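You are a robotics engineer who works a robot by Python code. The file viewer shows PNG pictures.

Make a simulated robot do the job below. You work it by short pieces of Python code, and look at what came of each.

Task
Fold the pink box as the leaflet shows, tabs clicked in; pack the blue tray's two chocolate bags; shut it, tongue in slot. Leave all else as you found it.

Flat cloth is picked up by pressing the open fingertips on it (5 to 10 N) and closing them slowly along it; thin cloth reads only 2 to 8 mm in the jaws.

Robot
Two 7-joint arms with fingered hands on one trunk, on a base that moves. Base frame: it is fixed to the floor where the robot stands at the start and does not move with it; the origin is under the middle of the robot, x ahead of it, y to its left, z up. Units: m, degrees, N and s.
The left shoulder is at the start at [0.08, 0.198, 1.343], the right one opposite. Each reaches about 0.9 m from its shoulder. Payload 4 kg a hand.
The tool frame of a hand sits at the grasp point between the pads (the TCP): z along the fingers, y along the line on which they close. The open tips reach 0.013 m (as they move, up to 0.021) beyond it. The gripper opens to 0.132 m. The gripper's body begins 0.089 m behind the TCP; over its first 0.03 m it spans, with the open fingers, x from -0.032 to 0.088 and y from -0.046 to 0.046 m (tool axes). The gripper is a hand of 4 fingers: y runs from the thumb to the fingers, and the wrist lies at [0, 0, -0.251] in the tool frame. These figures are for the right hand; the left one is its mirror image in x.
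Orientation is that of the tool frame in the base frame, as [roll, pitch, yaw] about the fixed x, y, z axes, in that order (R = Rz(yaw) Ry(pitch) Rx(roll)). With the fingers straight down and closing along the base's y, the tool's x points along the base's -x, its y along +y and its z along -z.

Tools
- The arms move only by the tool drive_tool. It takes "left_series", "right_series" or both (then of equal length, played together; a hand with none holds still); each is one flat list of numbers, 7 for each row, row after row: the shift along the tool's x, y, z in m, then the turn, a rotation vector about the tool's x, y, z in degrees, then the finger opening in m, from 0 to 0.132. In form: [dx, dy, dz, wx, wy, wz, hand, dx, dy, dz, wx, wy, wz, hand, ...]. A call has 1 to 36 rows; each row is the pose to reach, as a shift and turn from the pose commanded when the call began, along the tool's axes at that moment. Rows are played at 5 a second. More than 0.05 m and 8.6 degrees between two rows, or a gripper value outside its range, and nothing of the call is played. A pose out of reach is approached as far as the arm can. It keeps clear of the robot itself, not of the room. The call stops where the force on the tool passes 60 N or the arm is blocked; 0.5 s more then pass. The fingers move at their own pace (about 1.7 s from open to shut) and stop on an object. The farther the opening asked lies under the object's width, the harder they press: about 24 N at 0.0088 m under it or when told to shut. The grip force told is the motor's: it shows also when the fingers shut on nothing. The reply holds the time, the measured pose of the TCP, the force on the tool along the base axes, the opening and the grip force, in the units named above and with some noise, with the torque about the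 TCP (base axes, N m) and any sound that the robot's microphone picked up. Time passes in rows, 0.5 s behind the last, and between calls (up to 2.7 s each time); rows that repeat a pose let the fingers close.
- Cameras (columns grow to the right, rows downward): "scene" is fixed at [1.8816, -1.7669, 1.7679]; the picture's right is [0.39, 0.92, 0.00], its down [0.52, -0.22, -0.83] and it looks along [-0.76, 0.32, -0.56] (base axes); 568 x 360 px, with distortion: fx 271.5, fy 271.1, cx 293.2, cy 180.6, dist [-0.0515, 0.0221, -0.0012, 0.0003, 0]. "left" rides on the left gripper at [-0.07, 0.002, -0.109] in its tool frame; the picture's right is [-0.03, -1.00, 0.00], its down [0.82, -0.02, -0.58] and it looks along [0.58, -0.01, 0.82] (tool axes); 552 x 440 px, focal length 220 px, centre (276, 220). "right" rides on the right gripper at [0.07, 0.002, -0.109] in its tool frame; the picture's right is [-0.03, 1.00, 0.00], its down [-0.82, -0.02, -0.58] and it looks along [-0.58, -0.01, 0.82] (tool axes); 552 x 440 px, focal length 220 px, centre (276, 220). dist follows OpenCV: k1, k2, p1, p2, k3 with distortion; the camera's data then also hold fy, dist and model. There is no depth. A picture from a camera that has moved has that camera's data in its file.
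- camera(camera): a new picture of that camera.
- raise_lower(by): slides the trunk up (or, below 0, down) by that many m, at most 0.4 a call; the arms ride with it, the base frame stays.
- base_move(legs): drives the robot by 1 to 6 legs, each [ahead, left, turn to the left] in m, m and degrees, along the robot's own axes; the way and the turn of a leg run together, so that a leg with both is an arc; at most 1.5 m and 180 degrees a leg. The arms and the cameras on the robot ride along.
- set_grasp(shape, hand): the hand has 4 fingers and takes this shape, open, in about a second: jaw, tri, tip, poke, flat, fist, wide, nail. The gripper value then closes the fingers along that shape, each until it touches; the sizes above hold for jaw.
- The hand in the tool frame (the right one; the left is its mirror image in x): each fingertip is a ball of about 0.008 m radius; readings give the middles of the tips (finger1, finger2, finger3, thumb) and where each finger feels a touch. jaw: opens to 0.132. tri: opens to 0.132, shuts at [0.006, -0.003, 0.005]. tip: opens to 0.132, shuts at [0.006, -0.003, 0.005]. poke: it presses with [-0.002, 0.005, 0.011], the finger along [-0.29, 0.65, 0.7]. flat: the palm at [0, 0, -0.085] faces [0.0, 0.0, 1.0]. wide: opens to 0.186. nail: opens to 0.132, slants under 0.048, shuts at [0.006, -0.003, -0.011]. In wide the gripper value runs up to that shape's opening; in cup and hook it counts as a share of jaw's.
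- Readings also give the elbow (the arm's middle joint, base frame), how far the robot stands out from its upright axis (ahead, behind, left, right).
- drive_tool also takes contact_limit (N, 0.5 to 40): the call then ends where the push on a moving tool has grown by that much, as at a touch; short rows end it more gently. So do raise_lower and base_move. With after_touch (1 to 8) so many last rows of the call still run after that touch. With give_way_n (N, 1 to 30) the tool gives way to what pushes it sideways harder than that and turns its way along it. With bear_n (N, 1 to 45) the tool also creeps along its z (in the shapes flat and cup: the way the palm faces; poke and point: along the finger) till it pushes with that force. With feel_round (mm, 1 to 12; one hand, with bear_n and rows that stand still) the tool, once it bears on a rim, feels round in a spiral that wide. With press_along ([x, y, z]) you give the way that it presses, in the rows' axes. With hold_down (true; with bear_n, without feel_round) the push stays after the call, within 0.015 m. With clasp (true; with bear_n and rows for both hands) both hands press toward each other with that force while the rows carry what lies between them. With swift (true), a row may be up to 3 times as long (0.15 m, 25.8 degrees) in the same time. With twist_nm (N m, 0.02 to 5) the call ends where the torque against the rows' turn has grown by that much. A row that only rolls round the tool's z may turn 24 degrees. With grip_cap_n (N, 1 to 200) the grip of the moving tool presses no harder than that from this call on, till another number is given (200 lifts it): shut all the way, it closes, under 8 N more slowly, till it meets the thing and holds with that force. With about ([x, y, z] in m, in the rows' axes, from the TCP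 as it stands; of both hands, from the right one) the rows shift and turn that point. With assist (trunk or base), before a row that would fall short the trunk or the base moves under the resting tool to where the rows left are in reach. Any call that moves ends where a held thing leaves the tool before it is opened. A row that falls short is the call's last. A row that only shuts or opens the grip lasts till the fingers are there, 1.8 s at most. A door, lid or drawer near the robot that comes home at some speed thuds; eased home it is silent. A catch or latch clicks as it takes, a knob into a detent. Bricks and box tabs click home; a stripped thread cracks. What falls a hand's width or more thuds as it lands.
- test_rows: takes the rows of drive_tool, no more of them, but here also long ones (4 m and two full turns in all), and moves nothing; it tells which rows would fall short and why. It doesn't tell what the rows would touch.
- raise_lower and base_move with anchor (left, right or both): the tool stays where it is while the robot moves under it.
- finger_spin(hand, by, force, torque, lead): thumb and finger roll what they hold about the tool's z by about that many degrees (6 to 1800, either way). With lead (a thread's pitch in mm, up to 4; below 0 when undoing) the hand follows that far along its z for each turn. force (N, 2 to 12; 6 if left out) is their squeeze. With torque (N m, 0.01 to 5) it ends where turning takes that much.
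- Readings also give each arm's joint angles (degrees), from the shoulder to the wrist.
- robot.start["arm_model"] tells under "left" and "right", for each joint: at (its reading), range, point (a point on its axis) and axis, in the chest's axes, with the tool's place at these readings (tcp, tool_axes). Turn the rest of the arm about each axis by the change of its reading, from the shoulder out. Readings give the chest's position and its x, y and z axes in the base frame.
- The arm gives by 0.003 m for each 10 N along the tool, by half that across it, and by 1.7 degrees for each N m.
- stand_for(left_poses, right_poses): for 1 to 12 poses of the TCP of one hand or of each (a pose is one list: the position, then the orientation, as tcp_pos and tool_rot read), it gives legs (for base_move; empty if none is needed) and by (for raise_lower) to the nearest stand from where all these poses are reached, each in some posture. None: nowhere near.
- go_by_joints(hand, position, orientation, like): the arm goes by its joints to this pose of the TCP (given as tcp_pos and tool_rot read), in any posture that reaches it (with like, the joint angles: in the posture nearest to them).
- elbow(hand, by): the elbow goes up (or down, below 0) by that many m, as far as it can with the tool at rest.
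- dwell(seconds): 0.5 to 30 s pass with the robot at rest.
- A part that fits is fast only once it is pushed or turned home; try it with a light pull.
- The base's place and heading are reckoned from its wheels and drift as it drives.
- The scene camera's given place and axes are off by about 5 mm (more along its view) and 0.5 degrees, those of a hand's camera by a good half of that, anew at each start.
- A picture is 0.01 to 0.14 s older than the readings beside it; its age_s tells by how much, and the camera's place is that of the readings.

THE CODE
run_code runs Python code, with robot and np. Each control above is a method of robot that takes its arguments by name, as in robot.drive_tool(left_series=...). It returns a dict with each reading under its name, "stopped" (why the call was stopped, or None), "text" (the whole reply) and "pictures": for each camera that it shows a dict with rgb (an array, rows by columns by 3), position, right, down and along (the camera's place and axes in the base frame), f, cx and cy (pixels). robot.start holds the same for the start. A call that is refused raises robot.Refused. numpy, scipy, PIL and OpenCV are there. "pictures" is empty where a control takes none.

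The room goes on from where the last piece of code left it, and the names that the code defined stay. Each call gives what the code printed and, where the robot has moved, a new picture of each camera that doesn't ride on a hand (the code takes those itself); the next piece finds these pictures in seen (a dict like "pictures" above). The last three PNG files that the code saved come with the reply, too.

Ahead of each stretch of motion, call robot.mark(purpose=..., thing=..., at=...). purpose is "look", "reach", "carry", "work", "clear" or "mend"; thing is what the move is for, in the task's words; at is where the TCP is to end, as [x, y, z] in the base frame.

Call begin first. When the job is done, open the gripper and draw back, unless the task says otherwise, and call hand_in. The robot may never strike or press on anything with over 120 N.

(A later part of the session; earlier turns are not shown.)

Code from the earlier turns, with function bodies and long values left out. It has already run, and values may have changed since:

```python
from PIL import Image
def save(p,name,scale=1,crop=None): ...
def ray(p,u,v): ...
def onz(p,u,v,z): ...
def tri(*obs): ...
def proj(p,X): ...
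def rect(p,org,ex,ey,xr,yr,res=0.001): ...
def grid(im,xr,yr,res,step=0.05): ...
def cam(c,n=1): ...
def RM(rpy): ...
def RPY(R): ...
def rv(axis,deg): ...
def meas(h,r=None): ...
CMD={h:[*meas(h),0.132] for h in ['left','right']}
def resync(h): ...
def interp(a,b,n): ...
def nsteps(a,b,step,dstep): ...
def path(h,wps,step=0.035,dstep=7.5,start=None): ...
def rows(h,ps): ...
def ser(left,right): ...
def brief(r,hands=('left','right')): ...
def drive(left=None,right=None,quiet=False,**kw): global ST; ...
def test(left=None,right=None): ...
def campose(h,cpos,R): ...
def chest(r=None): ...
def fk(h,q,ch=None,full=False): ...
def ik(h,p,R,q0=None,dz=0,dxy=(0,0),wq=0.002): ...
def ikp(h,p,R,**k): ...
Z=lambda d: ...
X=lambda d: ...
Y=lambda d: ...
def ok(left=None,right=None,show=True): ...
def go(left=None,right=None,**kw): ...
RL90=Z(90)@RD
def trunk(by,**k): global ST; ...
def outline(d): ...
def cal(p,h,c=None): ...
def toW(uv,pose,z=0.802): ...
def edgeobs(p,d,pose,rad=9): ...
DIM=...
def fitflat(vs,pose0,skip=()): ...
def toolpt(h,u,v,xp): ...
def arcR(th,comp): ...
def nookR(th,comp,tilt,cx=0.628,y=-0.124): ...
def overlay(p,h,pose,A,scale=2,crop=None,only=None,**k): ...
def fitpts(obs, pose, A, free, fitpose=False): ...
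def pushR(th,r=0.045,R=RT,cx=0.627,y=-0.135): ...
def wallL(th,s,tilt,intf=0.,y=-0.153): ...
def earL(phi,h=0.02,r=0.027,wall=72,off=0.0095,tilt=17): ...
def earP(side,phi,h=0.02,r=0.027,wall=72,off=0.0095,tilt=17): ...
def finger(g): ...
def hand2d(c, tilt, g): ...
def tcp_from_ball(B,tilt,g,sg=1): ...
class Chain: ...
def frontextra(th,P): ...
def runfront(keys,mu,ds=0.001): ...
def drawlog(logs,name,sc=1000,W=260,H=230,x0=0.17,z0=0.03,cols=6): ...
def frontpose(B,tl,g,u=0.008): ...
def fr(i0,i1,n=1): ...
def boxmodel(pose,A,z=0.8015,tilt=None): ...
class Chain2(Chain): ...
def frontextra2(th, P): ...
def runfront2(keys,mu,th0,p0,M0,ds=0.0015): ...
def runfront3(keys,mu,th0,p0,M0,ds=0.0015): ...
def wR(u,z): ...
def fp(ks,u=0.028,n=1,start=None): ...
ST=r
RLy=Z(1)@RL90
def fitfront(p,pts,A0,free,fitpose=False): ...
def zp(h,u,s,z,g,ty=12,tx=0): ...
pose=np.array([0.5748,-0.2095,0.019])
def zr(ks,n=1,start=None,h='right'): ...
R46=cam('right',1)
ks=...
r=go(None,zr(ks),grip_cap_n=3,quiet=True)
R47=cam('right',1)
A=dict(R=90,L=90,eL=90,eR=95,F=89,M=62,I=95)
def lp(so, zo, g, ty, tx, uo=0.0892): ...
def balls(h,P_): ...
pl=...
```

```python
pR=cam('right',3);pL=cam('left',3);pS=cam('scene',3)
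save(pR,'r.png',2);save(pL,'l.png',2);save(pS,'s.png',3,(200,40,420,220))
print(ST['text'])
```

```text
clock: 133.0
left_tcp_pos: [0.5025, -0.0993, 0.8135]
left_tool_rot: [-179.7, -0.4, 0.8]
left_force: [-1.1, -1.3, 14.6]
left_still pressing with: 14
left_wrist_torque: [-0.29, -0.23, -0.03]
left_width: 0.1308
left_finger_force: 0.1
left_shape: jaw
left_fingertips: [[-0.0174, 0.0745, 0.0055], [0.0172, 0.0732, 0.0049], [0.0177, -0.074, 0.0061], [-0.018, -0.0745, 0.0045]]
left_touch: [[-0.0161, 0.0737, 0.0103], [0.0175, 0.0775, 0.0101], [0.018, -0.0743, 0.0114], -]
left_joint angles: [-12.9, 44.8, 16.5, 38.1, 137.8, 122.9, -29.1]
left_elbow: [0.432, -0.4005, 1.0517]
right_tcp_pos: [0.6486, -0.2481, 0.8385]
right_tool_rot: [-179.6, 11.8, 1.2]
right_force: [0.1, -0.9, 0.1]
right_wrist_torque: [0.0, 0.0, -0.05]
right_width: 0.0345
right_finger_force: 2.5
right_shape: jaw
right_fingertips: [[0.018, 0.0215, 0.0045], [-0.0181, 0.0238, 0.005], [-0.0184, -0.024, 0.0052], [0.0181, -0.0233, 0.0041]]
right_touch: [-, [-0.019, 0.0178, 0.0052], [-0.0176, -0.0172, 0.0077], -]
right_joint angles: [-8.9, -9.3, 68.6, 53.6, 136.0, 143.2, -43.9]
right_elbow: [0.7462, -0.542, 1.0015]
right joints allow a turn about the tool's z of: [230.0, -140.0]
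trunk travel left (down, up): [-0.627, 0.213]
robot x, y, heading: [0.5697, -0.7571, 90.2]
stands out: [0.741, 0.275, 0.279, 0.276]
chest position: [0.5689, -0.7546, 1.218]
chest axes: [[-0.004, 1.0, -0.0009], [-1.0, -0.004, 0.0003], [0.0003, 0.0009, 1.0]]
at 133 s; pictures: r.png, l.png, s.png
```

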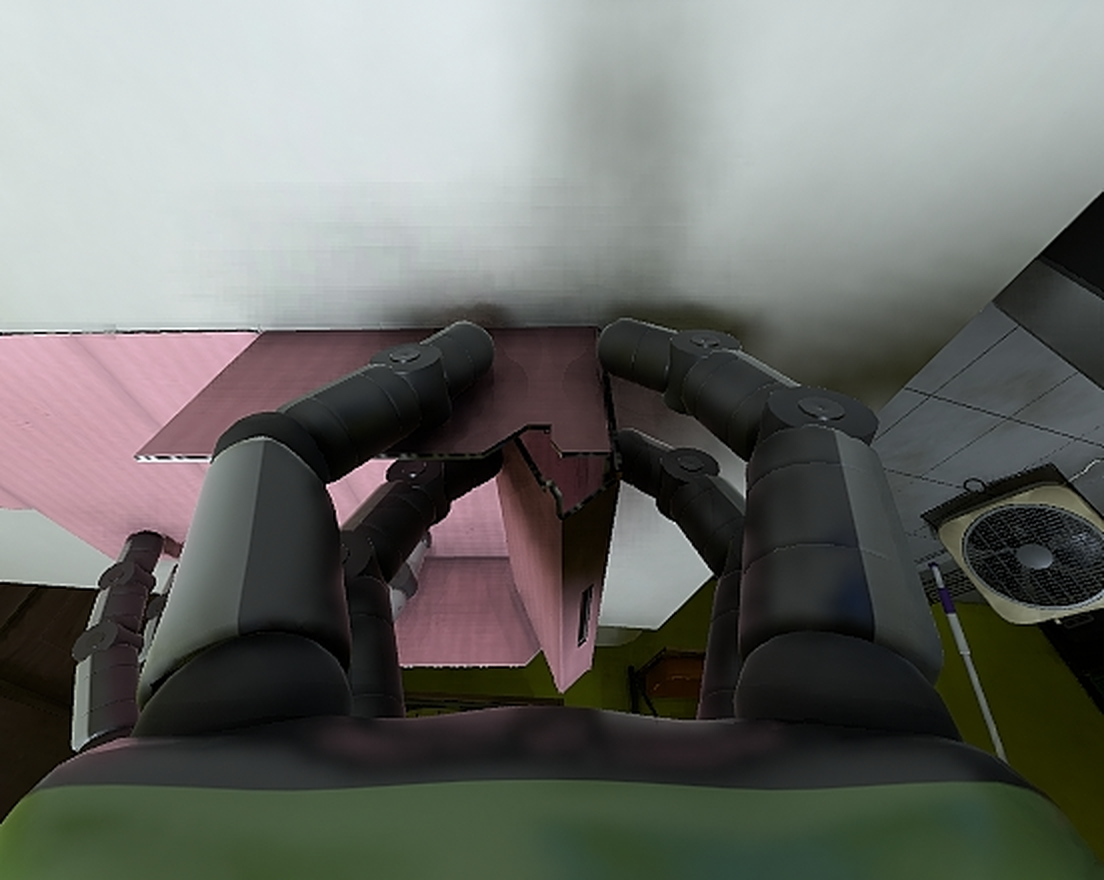

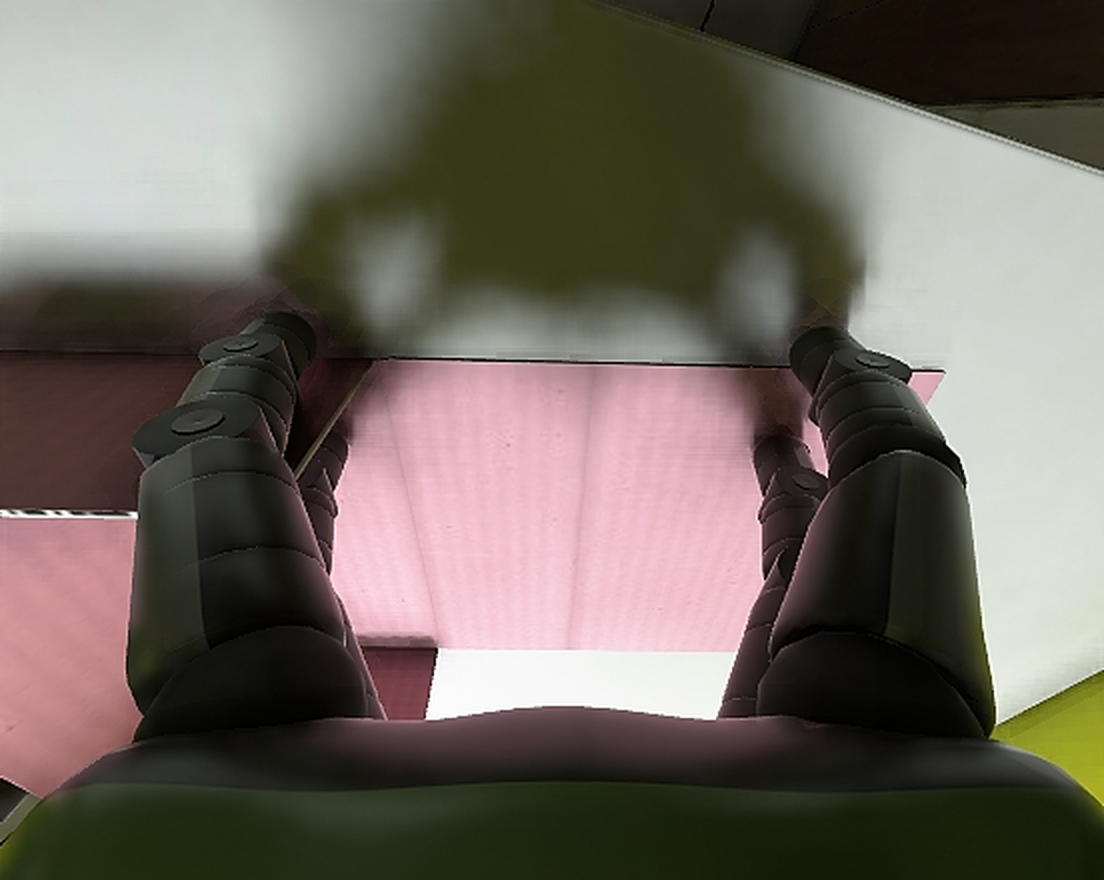

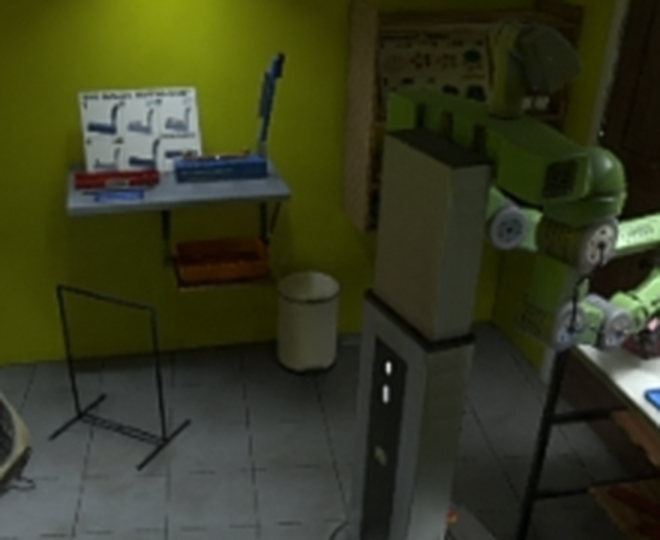

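```python
for w in pl: print({k:v.tolist() for k,v in balls('left',w).items()},w[2])
print(balls('left',lp(0.075,0.044,0.05,20,-17)))
print(balls('right',CMD['right']))
A=dict(R=89,L=90,eR=90,eL=90,F=89,M=60,I=95)
Image.fromarray(overlay(pR,'right',pose,A,scale=3,crop=(120,140,420,380))).save('r.png')
```

```text
{'x_front': [-0.0524, 0.0921, 0.024], 'nx_front': [-0.0884, 0.0921, 0.024], 'x_far': [-0.0522, 0.2331, 0.024], 'nx_far': [-0.0882, 0.2331, 0.024]} 0.125
{'x_front': [-0.0525, 0.092, 0.0272], 'nx_front': [-0.0885, 0.092, 0.0268], 'x_far': [-0.0523, 0.22, 0.0272], 'nx_far': [-0.0883, 0.22, 0.0268]} 0.112
{'x_front': [-0.0525, 0.0919, 0.0304], 'nx_front': [-0.0885, 0.0919, 0.0296], 'x_far': [-0.0524, 0.2069, 0.0304], 'nx_far': [-0.0884, 0.2069, 0.0296]} 0.099
{'x_front': [-0.0526, 0.0918, 0.0336], 'nx_front': [-0.0886, 0.0918, 0.0324], 'x_far': [-0.0525, 0.1938, 0.0336], 'nx_far': [-0.0884, 0.1938, 0.0324]} 0.086
{'x_front': [-0.0527, 0.0917, 0.0368], 'nx_front': [-0.0886, 0.0917, 0.0353], 'x_far': [-0.0525, 0.1807, 0.0368], 'nx_far': [-0.0885, 0.1807, 0.0353]} 0.073
{'x_front': [-0.0528, 0.0916, 0.0399], 'nx_front': [-0.0887, 0.0916, 0.0381], 'x_far': [-0.0526, 0.1676, 0.0399], 'nx_far': [-0.0886, 0.1676, 0.0381]} 0.06
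{'x_front': [-0.0542, 0.065, 0.0514], 'nx_front': [-0.0899, 0.0651, 0.0467], 'x_far': [-0.0533, 0.1358, 0.0465], 'nx_far': [-0.089, 0.1359, 0.0418]} 0.055
{'x_front': [-0.0559, 0.0386, 0.0625], 'nx_front': [-0.0911, 0.0386, 0.055], 'x_far': [-0.054, 0.104, 0.0535], 'nx_far': [-0.0892, 0.104, 0.046]} 0.05
{'x_front': [-0.0597, 0.0384, 0.0761], 'nx_front': [-0.0943, 0.0386, 0.0662], 'x_far': [-0.0547, 0.1022, 0.0597], 'nx_far': [-0.0893, 0.1023, 0.0498]} 0.05
{'x_front': [-0.0638, 0.0388, 0.0895], 'nx_front': [-0.0977, 0.0388, 0.0772], 'x_far': [-0.0554, 0.1, 0.0663], 'nx_far': [-0.0892, 0.1, 0.054]} 0.05
{'x_front': [-0.0638, 0.0263, 0.09], 'nx_front': [-0.0977, 0.0263, 0.0777], 'x_far': [-0.0554, 0.0875, 0.0668], 'nx_far': [-0.0892, 0.0875, 0.0545]} 0.05
{'x_front': [-0.0638, 0.0138, 0.0905], 'nx_front': [-0.0977, 0.0138, 0.0782], 'x_far': [-0.0554, 0.075, 0.0673], 'nx_far': [-0.0892, 0.075, 0.055]} 0.05
{'x_front': array([-0.062 ,  0.0119,  0.0744]), 'nx_front': array([-0.0958,  0.0119,  0.0621]), 'x_far': array([-0.0554,  0.075 ,  0.0563]), 'nx_far': array([-0.0892,  0.075 ,  0.044 ])}
{'x_front': array([ 0.089 , -0.01  ,  0.0265]), 'nx_front': array([ 0.0538, -0.01  ,  0.034 ]), 'x_far': array([0.089 , 0.04  , 0.0265]), 'nx_far': array([0.0538, 0.04  , 0.034 ])}
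at 133 s; pictures: r.png
```

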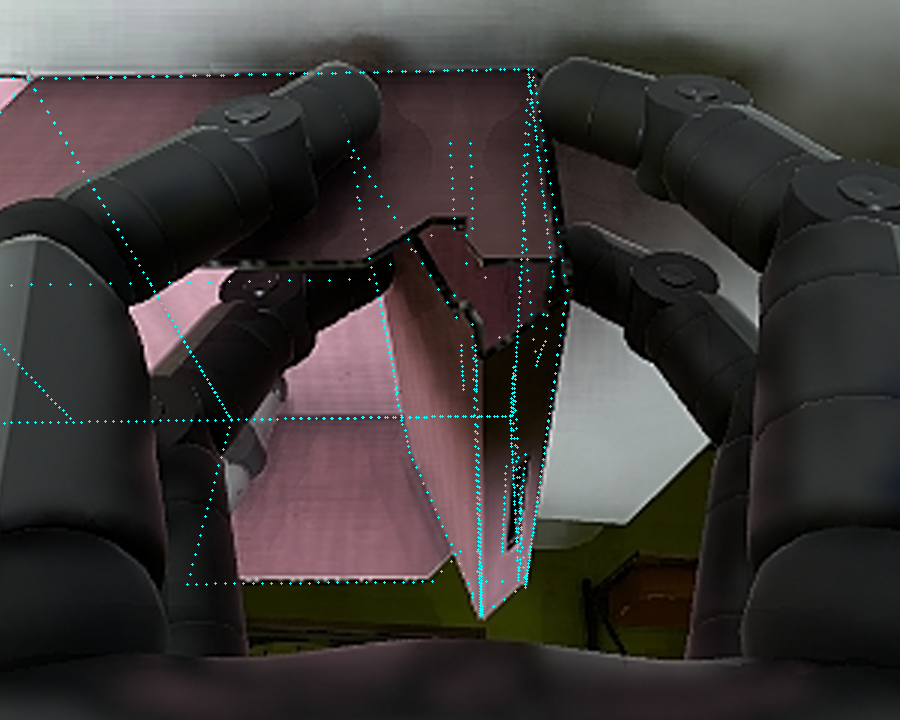

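```python
CMD['left'][0]=CMD['left'][0]-np.array([0,0,0.0045])
robot.mark(purpose='reach',thing='rim of the pink box',at=pl[-1][0].tolist())
r=go(left=pl)
print(meas('left')[0]-pl[-1][0], meas('right')[0]-CMD['right'][0])
pR=cam('right',3);pL=cam('left',3)
save(pR,'r.png',2);save(pL,'l.png',2)
```

```text
clock: 136.1
left_tcp_pos: [0.4963, -0.2231, 0.8757]
left_tool_rot: [157.6, -19.4, 1.4]
left_force: [-0.4, 0.7, 0.5]
left_wrist_torque: [0.01, 0.02, -0.01]
left_width: 0.0503
left_finger_force: 0.1
left_touch: [-, -, -, [-0.0106, -0.0349, 0.0079]]
right_tcp_pos: [0.6473, -0.2483, 0.837]
right_tool_rot: [-179.6, 11.7, 1.2]
right_force: [0.2, 0.1, -0.5]
right_wrist_torque: [0.01, -0.05, -0.04]
right_width: 0.0346
right_finger_force: 1.5
right_touch: [-, [-0.018, 0.0189, 0.0045], [-0.0179, -0.0197, 0.0076], [0.0106, -0.0247, 0.0053]]
left joints allow a turn about the tool's z of: [110.0, -230.0]
[-0.0006 -0.0016 -0.0024] [-0.0007  0.0016  0.0009]
at 136 s; pictures: scene, r.png, l.png
```

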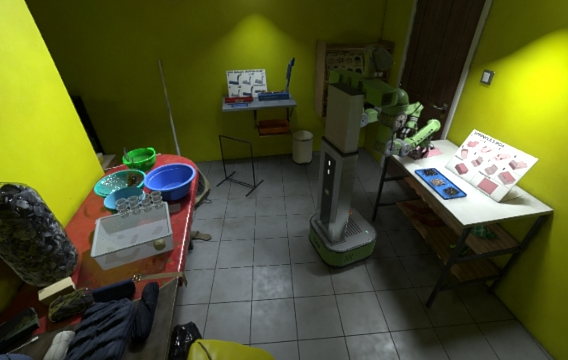

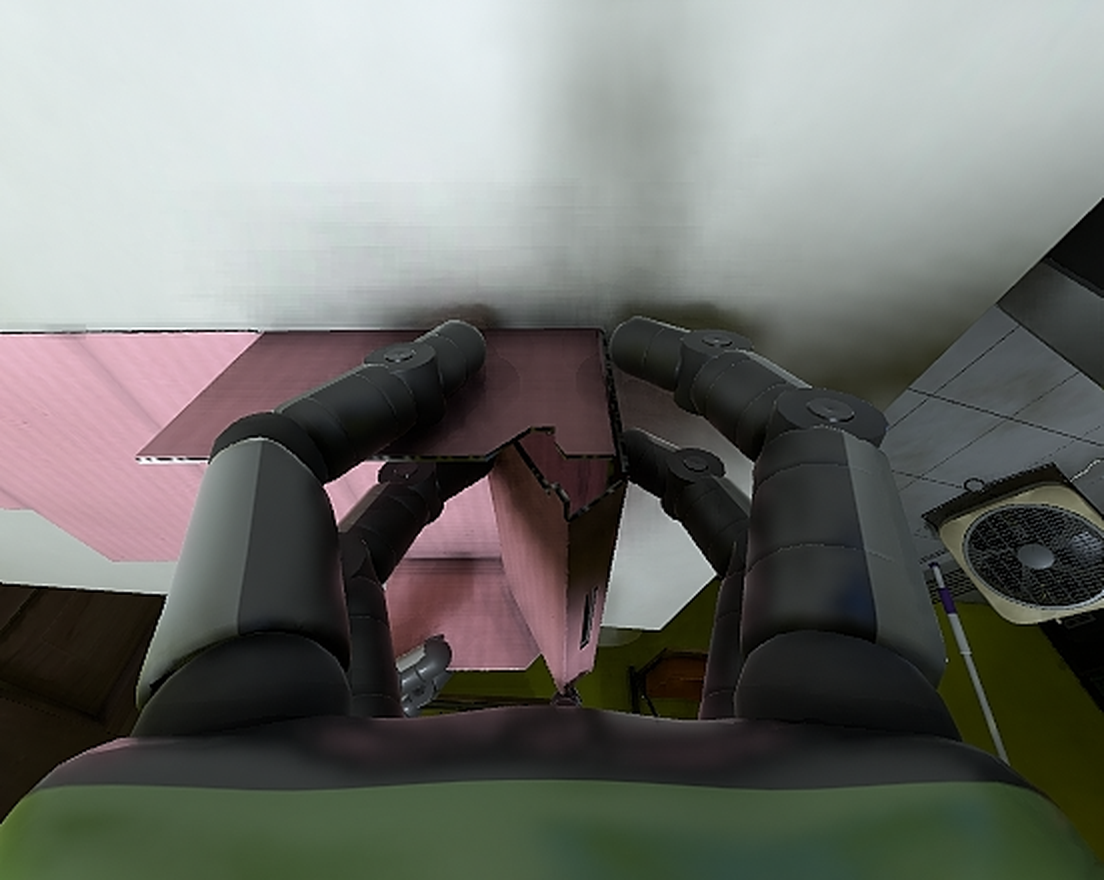

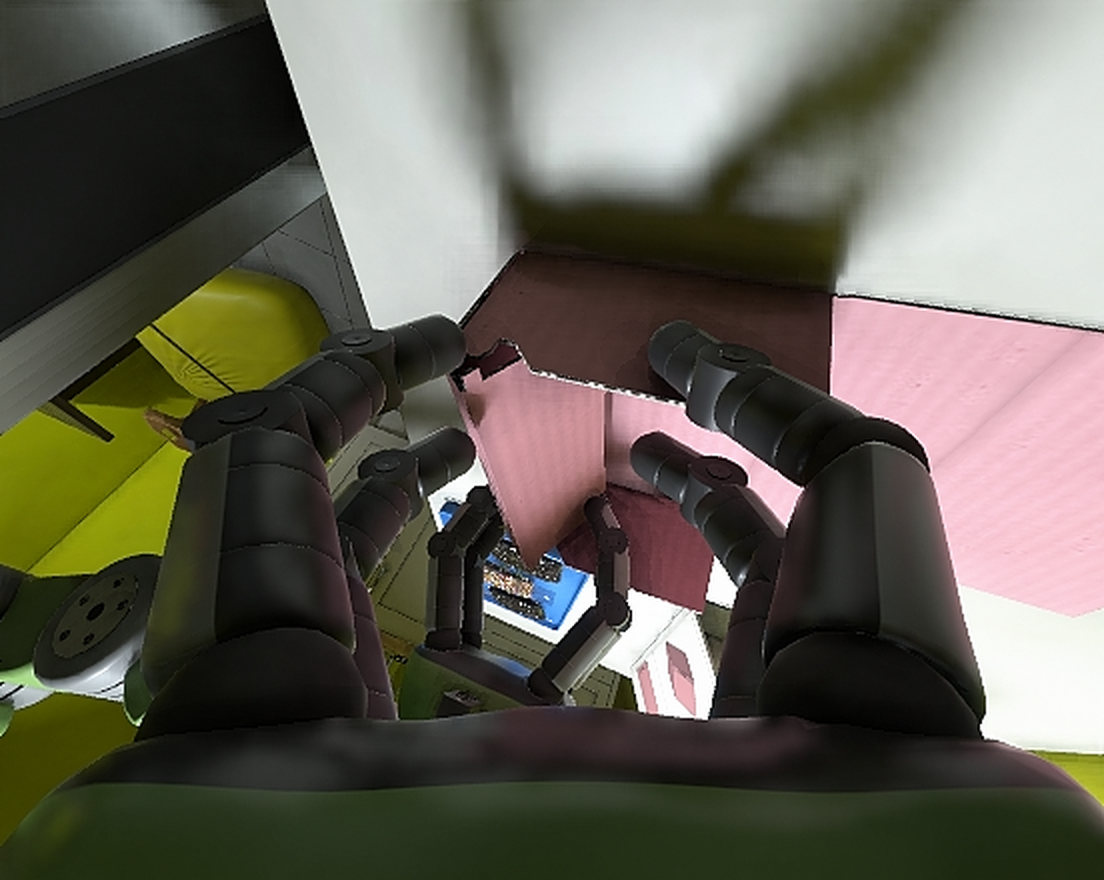

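```python
print(ST['text'])
resync('left')
print(balls('left',(CMD['left'][0],CMD['left'][1],0.05)))
A=dict(R=89,L=90,eR=90,eL=90,F=88,M=58,I=92)
Image.fromarray(overlay(pR,'right',pose,A,scale=4,crop=(200,140,400,380))).save('r.png')
Image.fromarray(overlay(pL,'left',pose,A,scale=4,crop=(180,100,440,320))).save('l.png')
save(pL,'s.png',5,(190,110,350,300))
```

```text
clock: 136.1
left_tcp_pos: [0.4963, -0.2231, 0.8757]
left_tool_rot: [157.6, -19.4, 1.4]
left_force: [-0.4, 0.7, 0.5]
left_wrist_torque: [0.01, 0.02, -0.01]
left_width: 0.0503
left_finger_force: 0.1
left_shape: jaw
left_fingertips: [[-0.0175, 0.0321, 0.0043], [0.0179, 0.0329, 0.0057], [0.0181, -0.0331, 0.0053], [-0.0176, -0.0335, 0.0061]]
left_touch: [-, -, -, [-0.0106, -0.0349, 0.0079]]
left_joint angles: [-5.1, 24.6, 60.5, 12.8, 131.2, 161.1, -62.2]
left_elbow: [0.3921, -0.439, 1.086]
right_tcp_pos: [0.6473, -0.2483, 0.837]
right_tool_rot: [-179.6, 11.7, 1.2]
right_force: [0.2, 0.1, -0.5]
right_wrist_torque: [0.01, -0.05, -0.04]
right_width: 0.0346
right_finger_force: 1.5
right_shape: jaw
right_fingertips: [[0.0184, 0.0252, 0.0048], [-0.0183, 0.0264, 0.0045], [-0.0169, -0.0253, 0.0052], [0.0199, -0.0251, 0.0052]]
right_touch: [-, [-0.018, 0.0189, 0.0045], [-0.0179, -0.0197, 0.0076], [0.0106, -0.0247, 0.0053]]
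right_joint angles: [-8.9, -8.9, 67.2, 54.9, 135.6, 143.7, -44.2]
right_elbow: [0.746, -0.541, 0.9964]
left joints allow a turn about the tool's z of: [110.0, -230.0]
trunk travel left (down, up): [-0.627, 0.213]
robot x, y, heading: [0.5697, -0.7571, 90.2]
stands out: [0.69, 0.275, 0.275, 0.275]
chest position: [0.5688, -0.7533, 1.2222]
chest axes: [[-0.0039, 1.0, -0.0026], [-1.0, -0.0039, 0.0], [0.0, 0.0026, 1.0]]
{'x_front': array([-0.0642,  0.0123,  0.0882]), 'nx_front': array([-0.0982,  0.0121,  0.0762]), 'x_far': array([-0.0562,  0.0734,  0.0645]), 'nx_far': array([-0.0902,  0.0732,  0.0525])}
at 136 s; pictures: r.png, l.png, s.png
```

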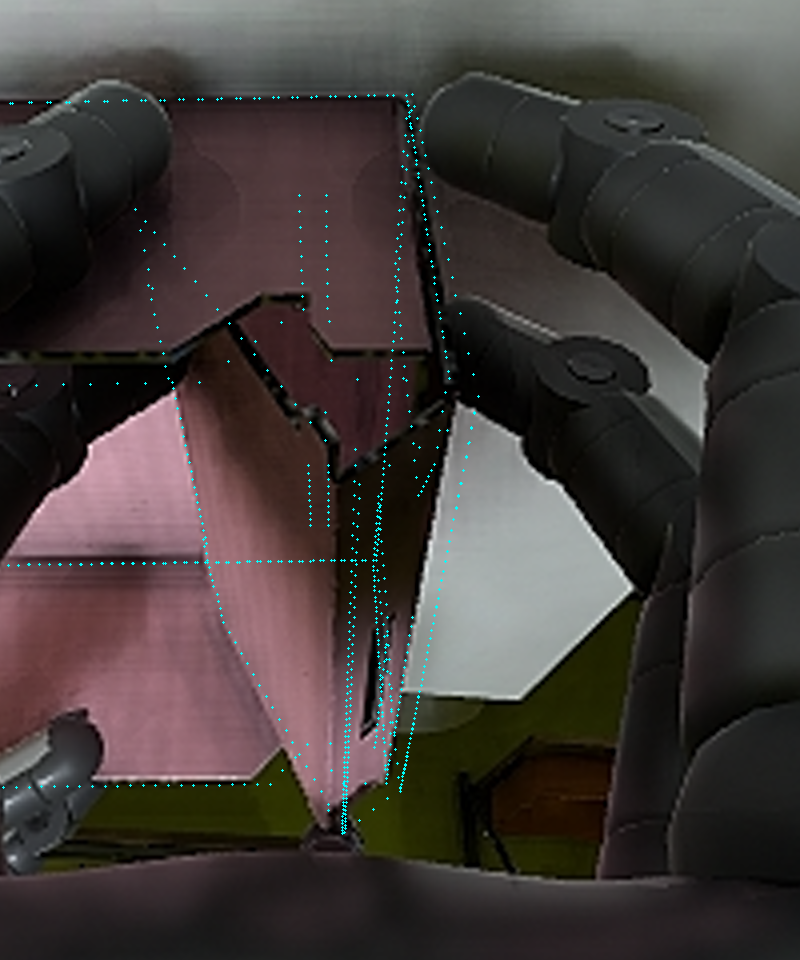

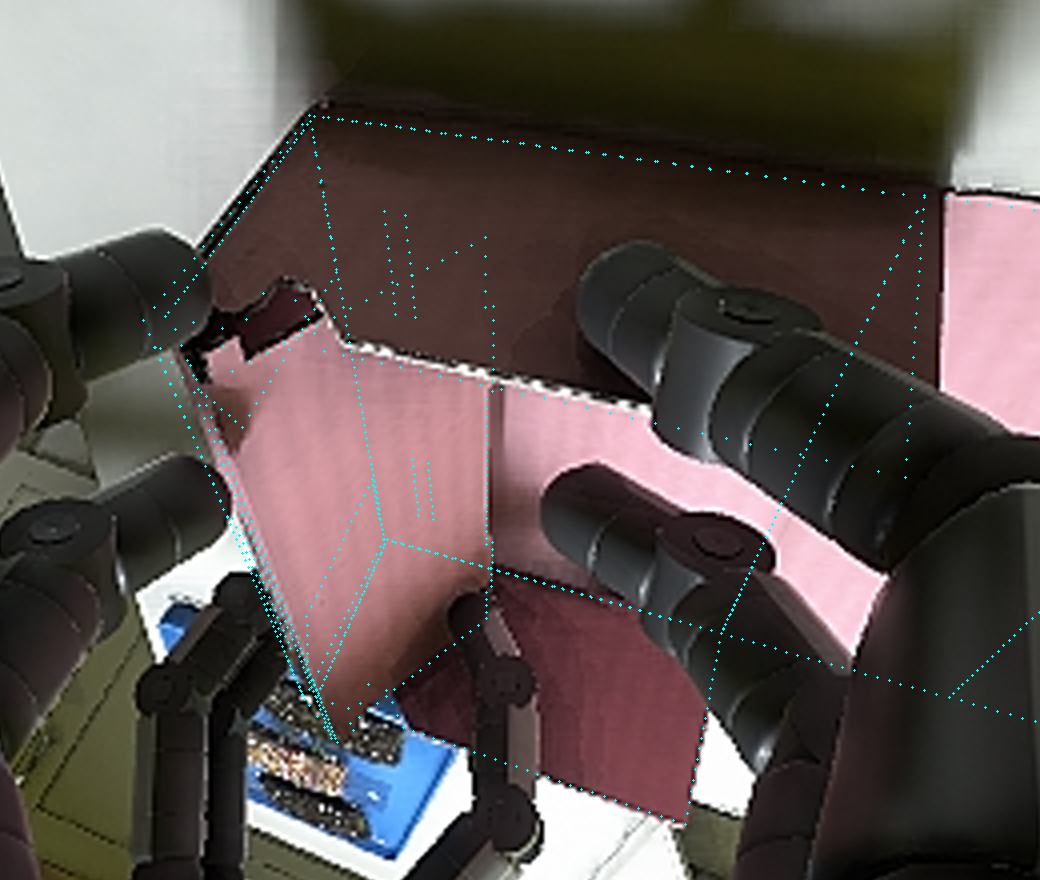

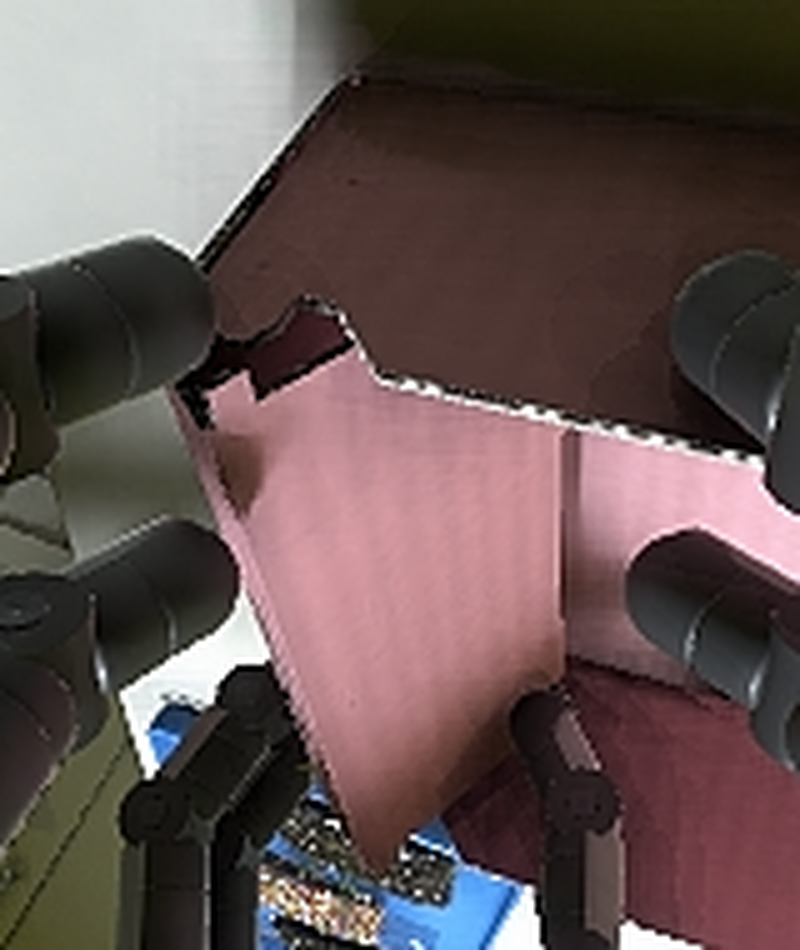

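```python
t=lp(0.0765,0.0485,0.05,20,-17)
print(balls('left',t))
robot.mark(purpose='work',thing='rim of the pink box',at=(t[0]-[0,0,0.006]).tolist())
r=go(left=path('left',[(*t,3)]),quiet=True)
print(r['left_force'],r['left_touch'],r['stopped'])
pa=(t[1].T@np.array([0,0,-1.])).tolist()
r=drive(left=[t]*6,bear_n=6,press_along=pa,hold_down=True)
print(balls('left',(*meas('left'),0.05)))
pR=cam('right',3);pL=cam('left',3)
save(pR,'r.png',4,(170,130,400,380));save(pL,'l.png',4,(170,100,440,340))
```

```text
{'x_front': array([-0.062 ,  0.0134,  0.0789]), 'nx_front': array([-0.0958,  0.0134,  0.0666]), 'x_far': array([-0.0554,  0.0765,  0.0608]), 'nx_far': array([-0.0892,  0.0765,  0.0485])}
[-0.3, -0.1, 0.7] [None, [0.016, 0.0281, 0.0086], None, None] None
resync left
clock: 139.1
left_tcp_pos: [0.4993, -0.2207, 0.8652]
left_tool_rot: [162.8, -20.2, 1.3]
left_force: [-0.7, 0.8, 4.6]
left_mean force: [-0.45, -0.42, 3.72]
left_still pressing with: 6
left_wrist_torque: [-0.14, -0.02, -0.02]
left_width: 0.0503
left_finger_force: 0.0
left_touch: [-, [0.0135, 0.0336, 0.0142], -, [-0.0136, -0.036, 0.0127]]
right_tcp_pos: [0.6473, -0.2486, 0.837]
right_tool_rot: [-179.6, 11.7, 1.2]
right_force: [0.9, 0.8, 0.0]
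right_mean force: [0.42, 0.2, -0.21]
right_wrist_torque: [0.06, -0.03, -0.05]
right_width: 0.0322
right_finger_force: 0.7
right_touch: [-, -, [-0.0177, -0.0195, 0.0076], [0.011, -0.0235, 0.0051]]
left joints allow a turn about the tool's z of: [120.0, -230.0]
{'x_front': array([-0.0604,  0.014 ,  0.0751]), 'nx_front': array([-0.0942,  0.0139,  0.0627]), 'x_far': array([-0.0539,  0.0771,  0.0568]), 'nx_far': array([-0.0877,  0.077 ,  0.0443])}
at 139 s; pictures: scene, r.png, l.png
```

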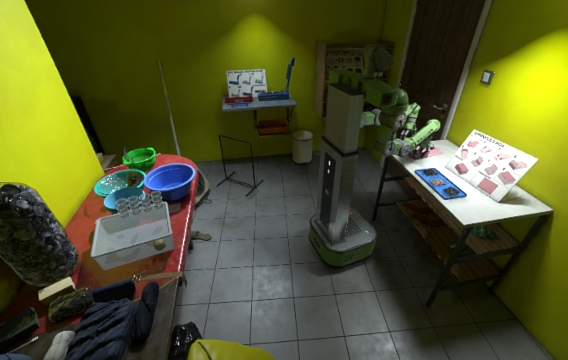

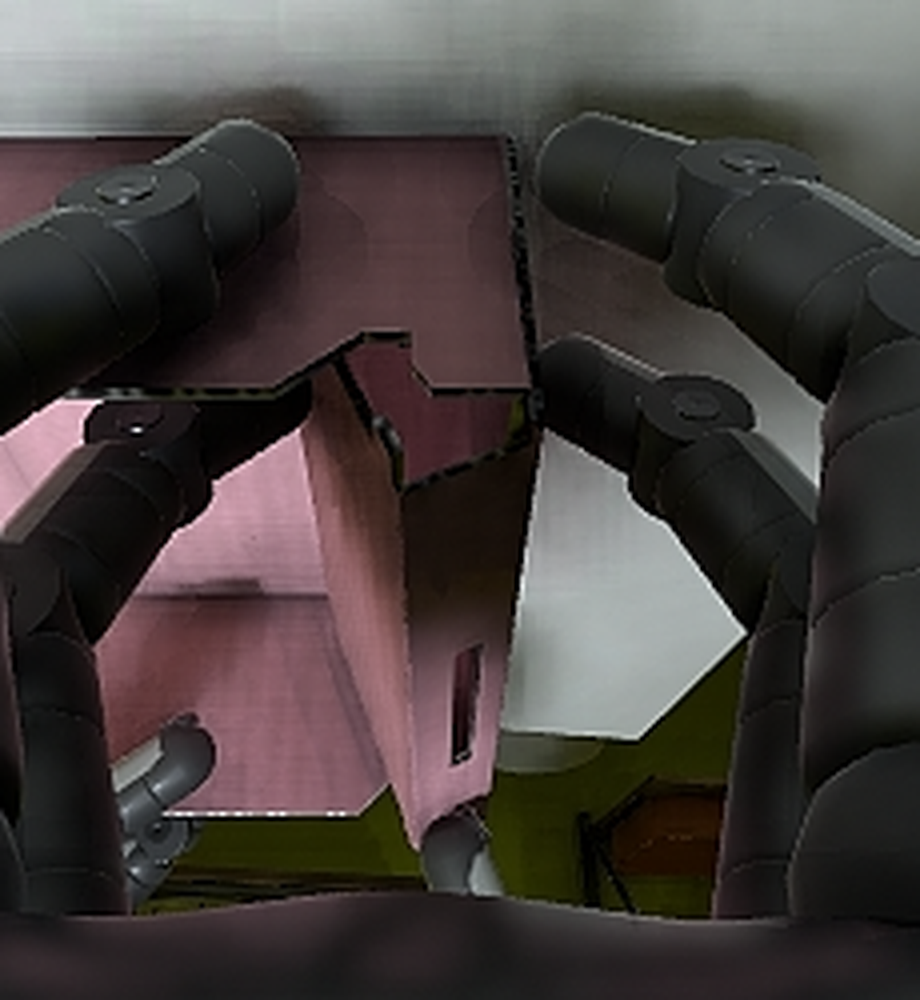

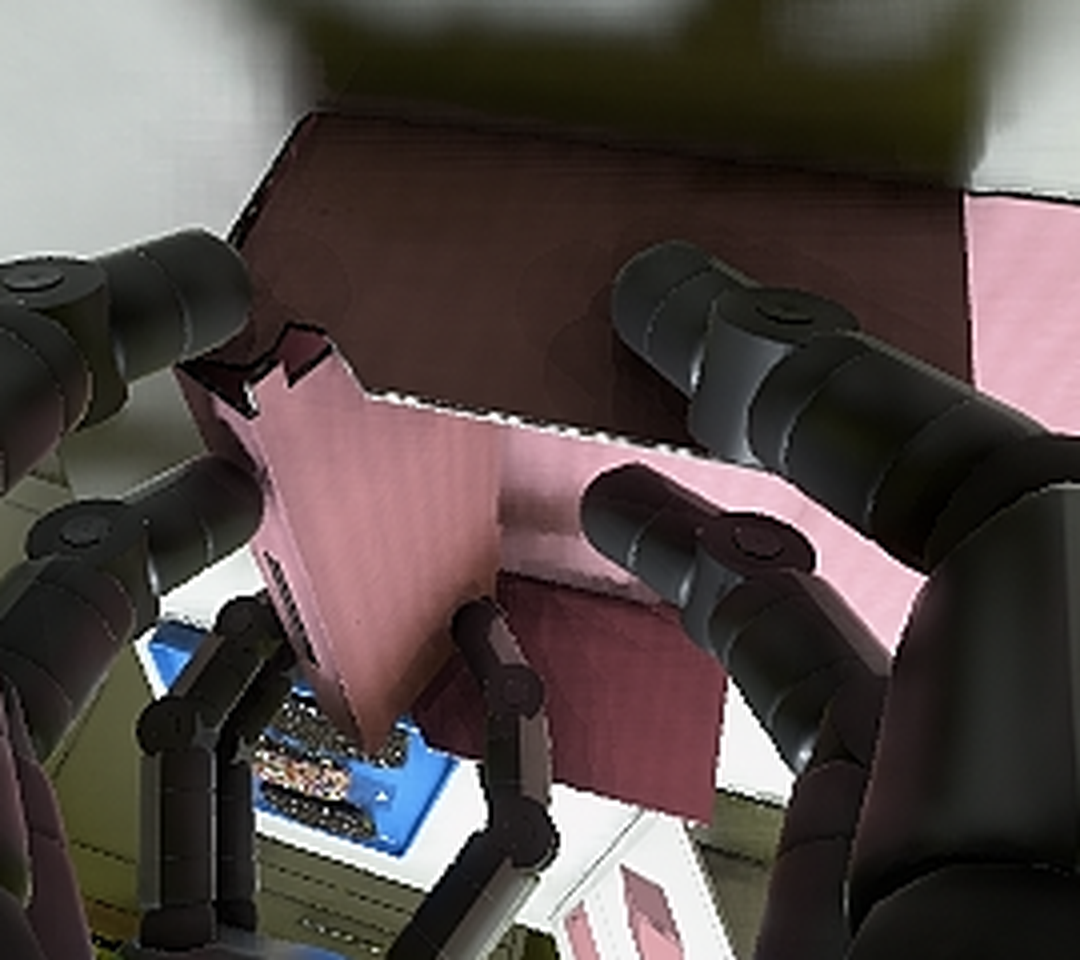

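```python
bm=boxmodel(pose,dict(R=89,L=90,eR=90,eL=90,F=89,M=72,I=85))
for k in ['floor','F','M','I','R']: print(k,np.round(bm[k]-[pose[0],pose[1]-DIM['D']/2,0.801],4).tolist())
for i,Aa in enumerate([dict(R=89,L=90,eR=90,eL=90,F=90,M=72,I=82)]):
    Image.fromarray(overlay(pR,'right',pose,Aa,scale=4,crop=(170,130,400,380))).save('r.png')
    Image.fromarray(overlay(pL,'left',pose,Aa,scale=4,crop=(170,100,440,340))).save('l.png')
```

```text
floor [[-0.0787, -0.0015, 0.0005], [0.0808, 0.0015, 0.0005], [0.0787, 0.115, 0.0005], [-0.0808, 0.112, 0.0005]]
F [[-0.0787, -0.0015, 0.0005], [0.0808, 0.0015, 0.0005], [0.0808, 0.0004, 0.0635], [-0.0786, -0.0026, 0.0635]]
M [[-0.0754, -0.0025, 0.0635], [0.0776, 0.0004, 0.0635], [0.0773, 0.0164, 0.069], [-0.0757, 0.0135, 0.069]]
I [[0.0828, 0.0169, 0.0681], [0.0827, 0.0194, 0.0626], [0.0772, 0.0193, 0.0626], [0.0743, 0.041, 0.0138], [0.0573, 0.0407, 0.0138], [0.0563, 0.0415, 0.0119], [0.0313, 0.041, 0.0119], [0.0303, 0.0402, 0.0138], [-0.0297, 0.039, 0.0138], [-0.0307, 0.0398, 0.0119], [-0.0557, 0.0393, 0.0119], [-0.0567, 0.0385, 0.0138], [-0.0737, 0.0382, 0.0138], [-0.0757, 0.0164, 0.0626], [-0.0812, 0.0163, 0.0626], [-0.0812, 0.0138, 0.0681]]
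R [[0.0787, 0.115, 0.0005], [0.0797, 0.115, 0.0615], [0.0813, 0.0318, 0.0615], [0.0813, 0.0223, 0.052], [0.0814, 0.0163, 0.052], [0.0815, 0.0163, 0.0585], [0.0817, 0.0133, 0.0615], [0.0819, 0.0025, 0.0615], [0.0808, 0.0025, 0.0005]]
at 139 s; pictures: r.png, l.png
```

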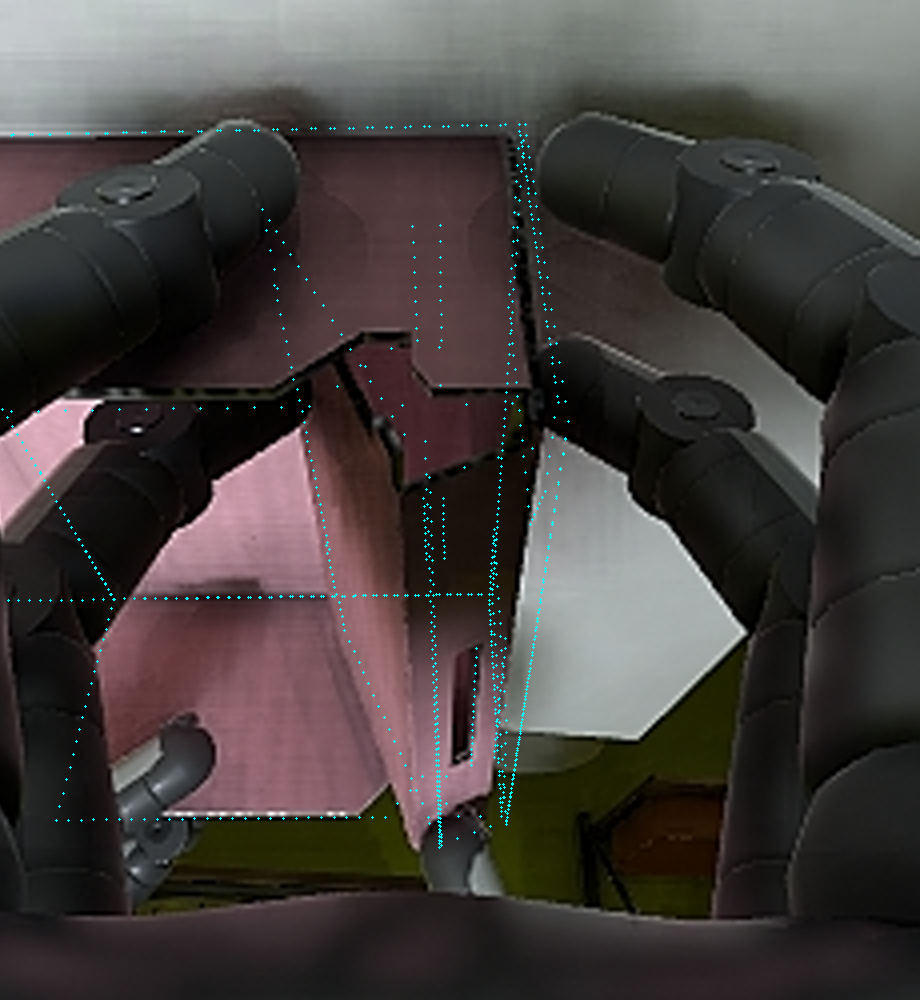

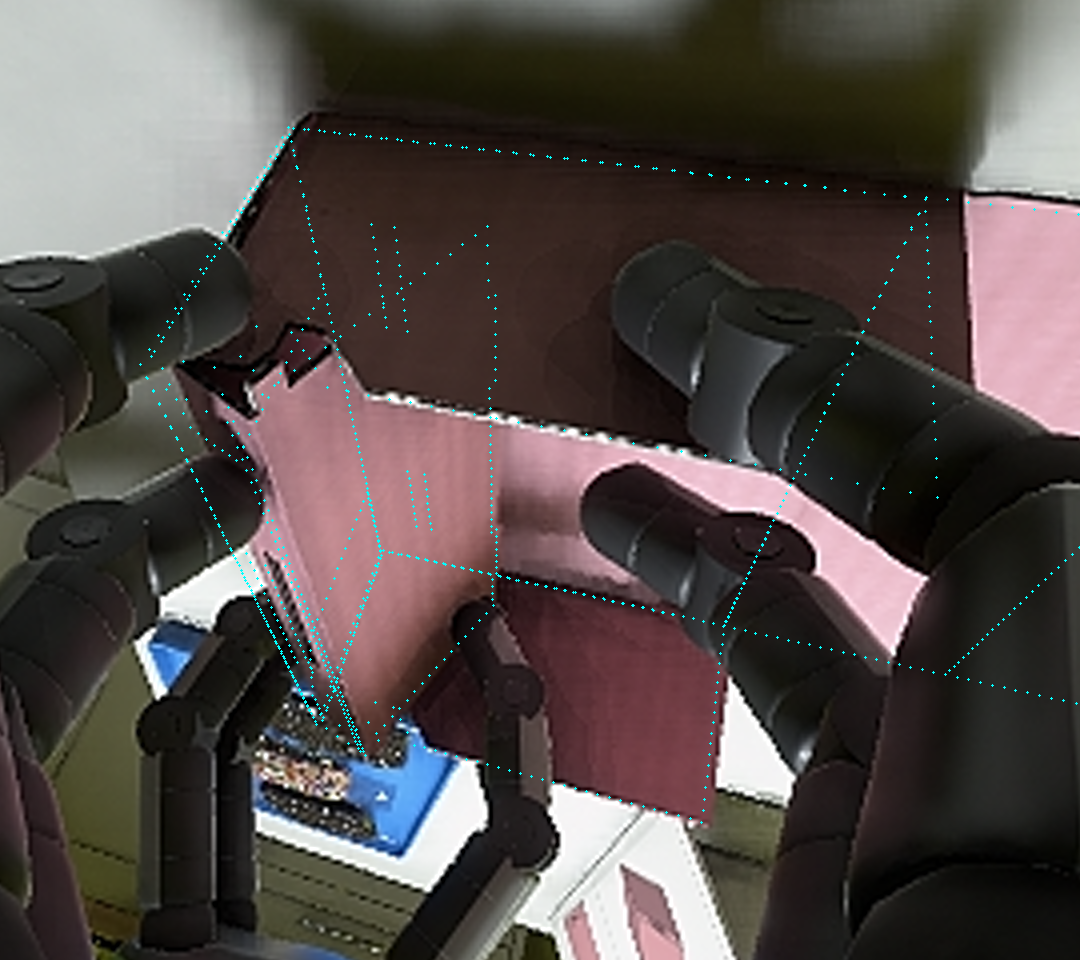

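```python
def c2(u,v,x0,y0,s=4): return 2*(x0+u/s),2*(y0+v/s)
obs=[(pR,'right',n,i,*c2(u,v,170,130)) for n,i,u,v in [('floor',1,512,137),('F',2,538,405),('M',2,403,488),('R',7,528,390),('R',2,275,392),('M',3,418,850)]]
obs+=[(pL,'left',n,i,*c2(u,v,170,100)) for n,i,u,v in [('floor',0,315,113),('floor',3,965,192),('F',3,178,368),('M',3,250,418),('M',2,375,762),('R',1,710,822)]]
a,pz,res=fitpts(obs,pose,dict(R=89,L=90,eR=90,eL=90,F=90,M=72,I=82),['F','M','R'],True);print(a,pz,res.reshape(-1,2))
Image.fromarray(overlay(pR,'right',pz,a,scale=4,crop=(170,130,400,380))).save('r.png')
Image.fromarray(overlay(pL,'left',pz,a,scale=4,crop=(170,100,440,340))).save('l.png')
```

```text
{'R': np.float64(85.8), 'L': 90, 'eR': 90, 'eL': 90, 'F': np.float64(90.2), 'M': np.float64(69.1), 'I': 82} [ 0.574  -0.2051  0.0065] [[-2.2 -1.4]
 [-0.7  6. ]
 [-0.7  0.1]
 [ 0.5  0. ]
 [ 0.5  0. ]
 [ 0.2 -0.2]
 [-0.6  2.4]
 [-1.2  2.6]
 [-2.3 -1.2]
 [ 1.2  2.1]
 [-1.5 -1.8]
 [ 0.2  1.2]]
at 139 s; pictures: r.png, l.png
```

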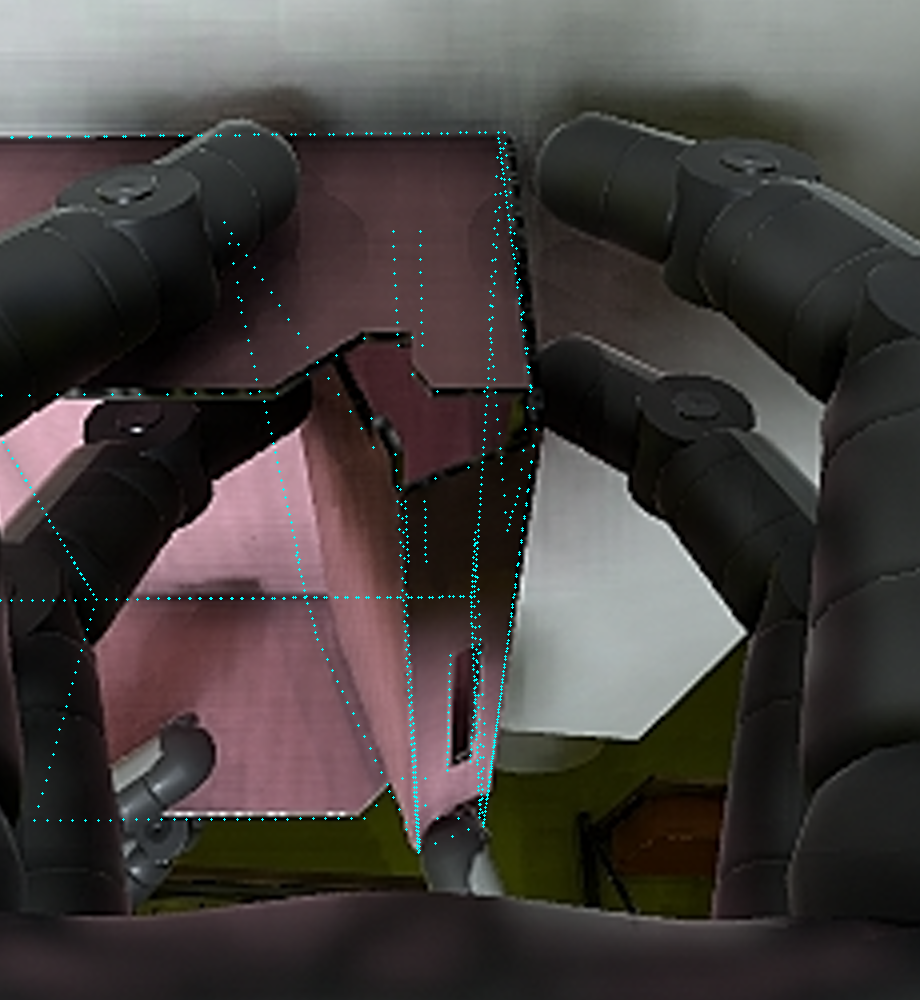

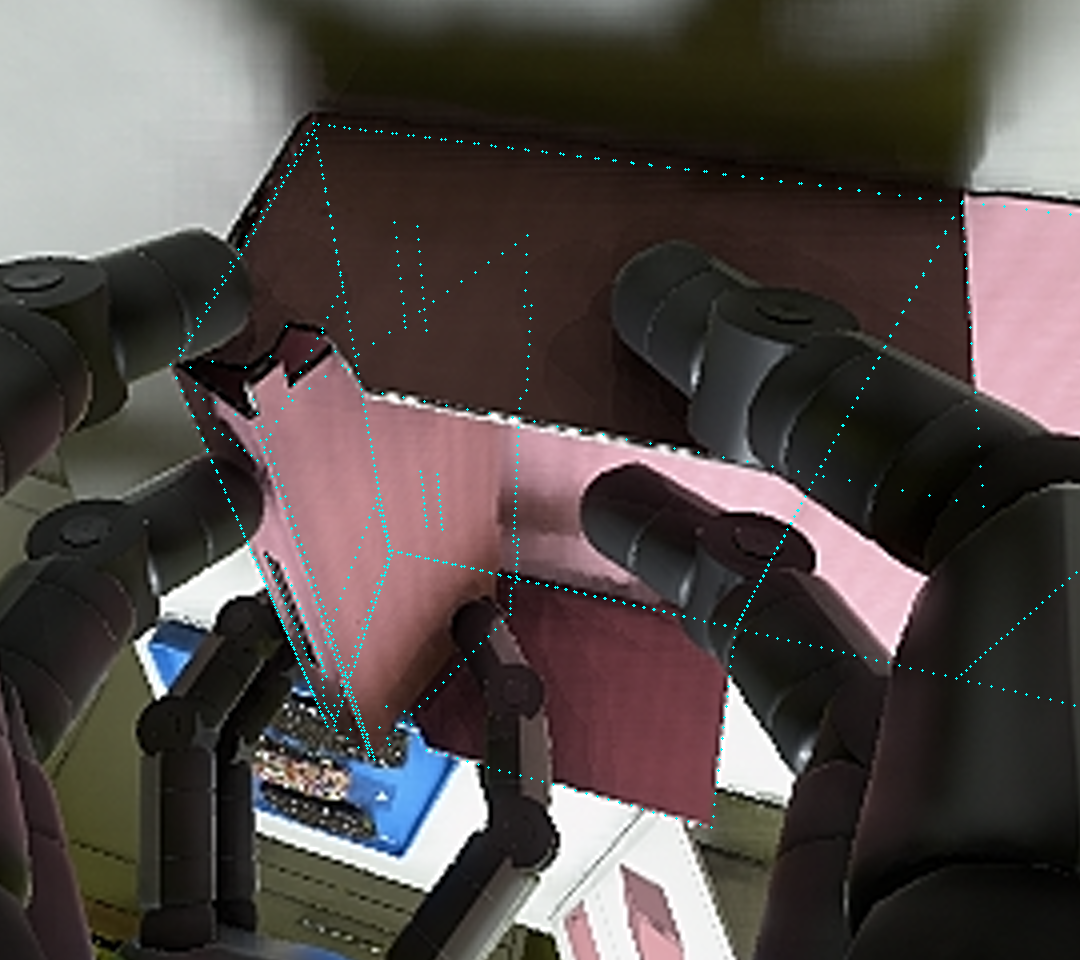

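```python
pose=pz.copy()
t=(CMD['left'][0].copy(),CMD['left'][1].copy(),0.05)
pa=(t[1].T@np.array([0,0,-1.])).tolist()
t2=(t[0]+[0,0.002,0],t[1],0.05)
r=drive(left=[t]*3+path('left',[(*t2,3)])+[t2]*2,bear_n=11,press_along=pa,hold_down=True)
print(balls('left',(*meas('left'),0.05)))
pR=cam('right',3);pL=cam('left',3)
save(pR,'r.png',4,(170,130,400,380));save(pL,'l.png',4,(170,100,440,340))
```

```text
resync left
clock: 140.9
left_tcp_pos: [0.4991, -0.2189, 0.8651]
left_tool_rot: [162.4, -20.6, 1.5]
left_force: [-1.1, -1.9, 10.1]
left_mean force: [-0.63, -1.73, 11.12]
left_still pressing with: 11
left_wrist_torque: [-0.42, -0.2, -0.07]
left_width: 0.051
left_finger_force: 0.0
left_touch: [-, [0.0138, 0.036, 0.0149], -, [-0.013, -0.0361, 0.0133]]
right_tcp_pos: [0.6478, -0.2481, 0.8371]
right_tool_rot: [-179.6, 11.7, 1.2]
right_force: [-0.1, 0.5, -0.2]
right_mean force: [0.27, 0.28, -0.03]
right_wrist_torque: [-0.05, -0.02, -0.02]
right_width: 0.0321
right_finger_force: 0.6
right_touch: [-, -, [-0.0176, -0.019, 0.0082], [0.0112, -0.0238, 0.006]]
left joints allow a turn about the tool's z of: [120.0, -230.0]
{'x_front': array([-0.0593,  0.0108,  0.0753]), 'nx_front': array([-0.093 ,  0.0101,  0.0626]), 'x_far': array([-0.0535,  0.0738,  0.0566]), 'nx_far': array([-0.0872,  0.0732,  0.044 ])}
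at 141 s; pictures: scene, r.png, l.png
```

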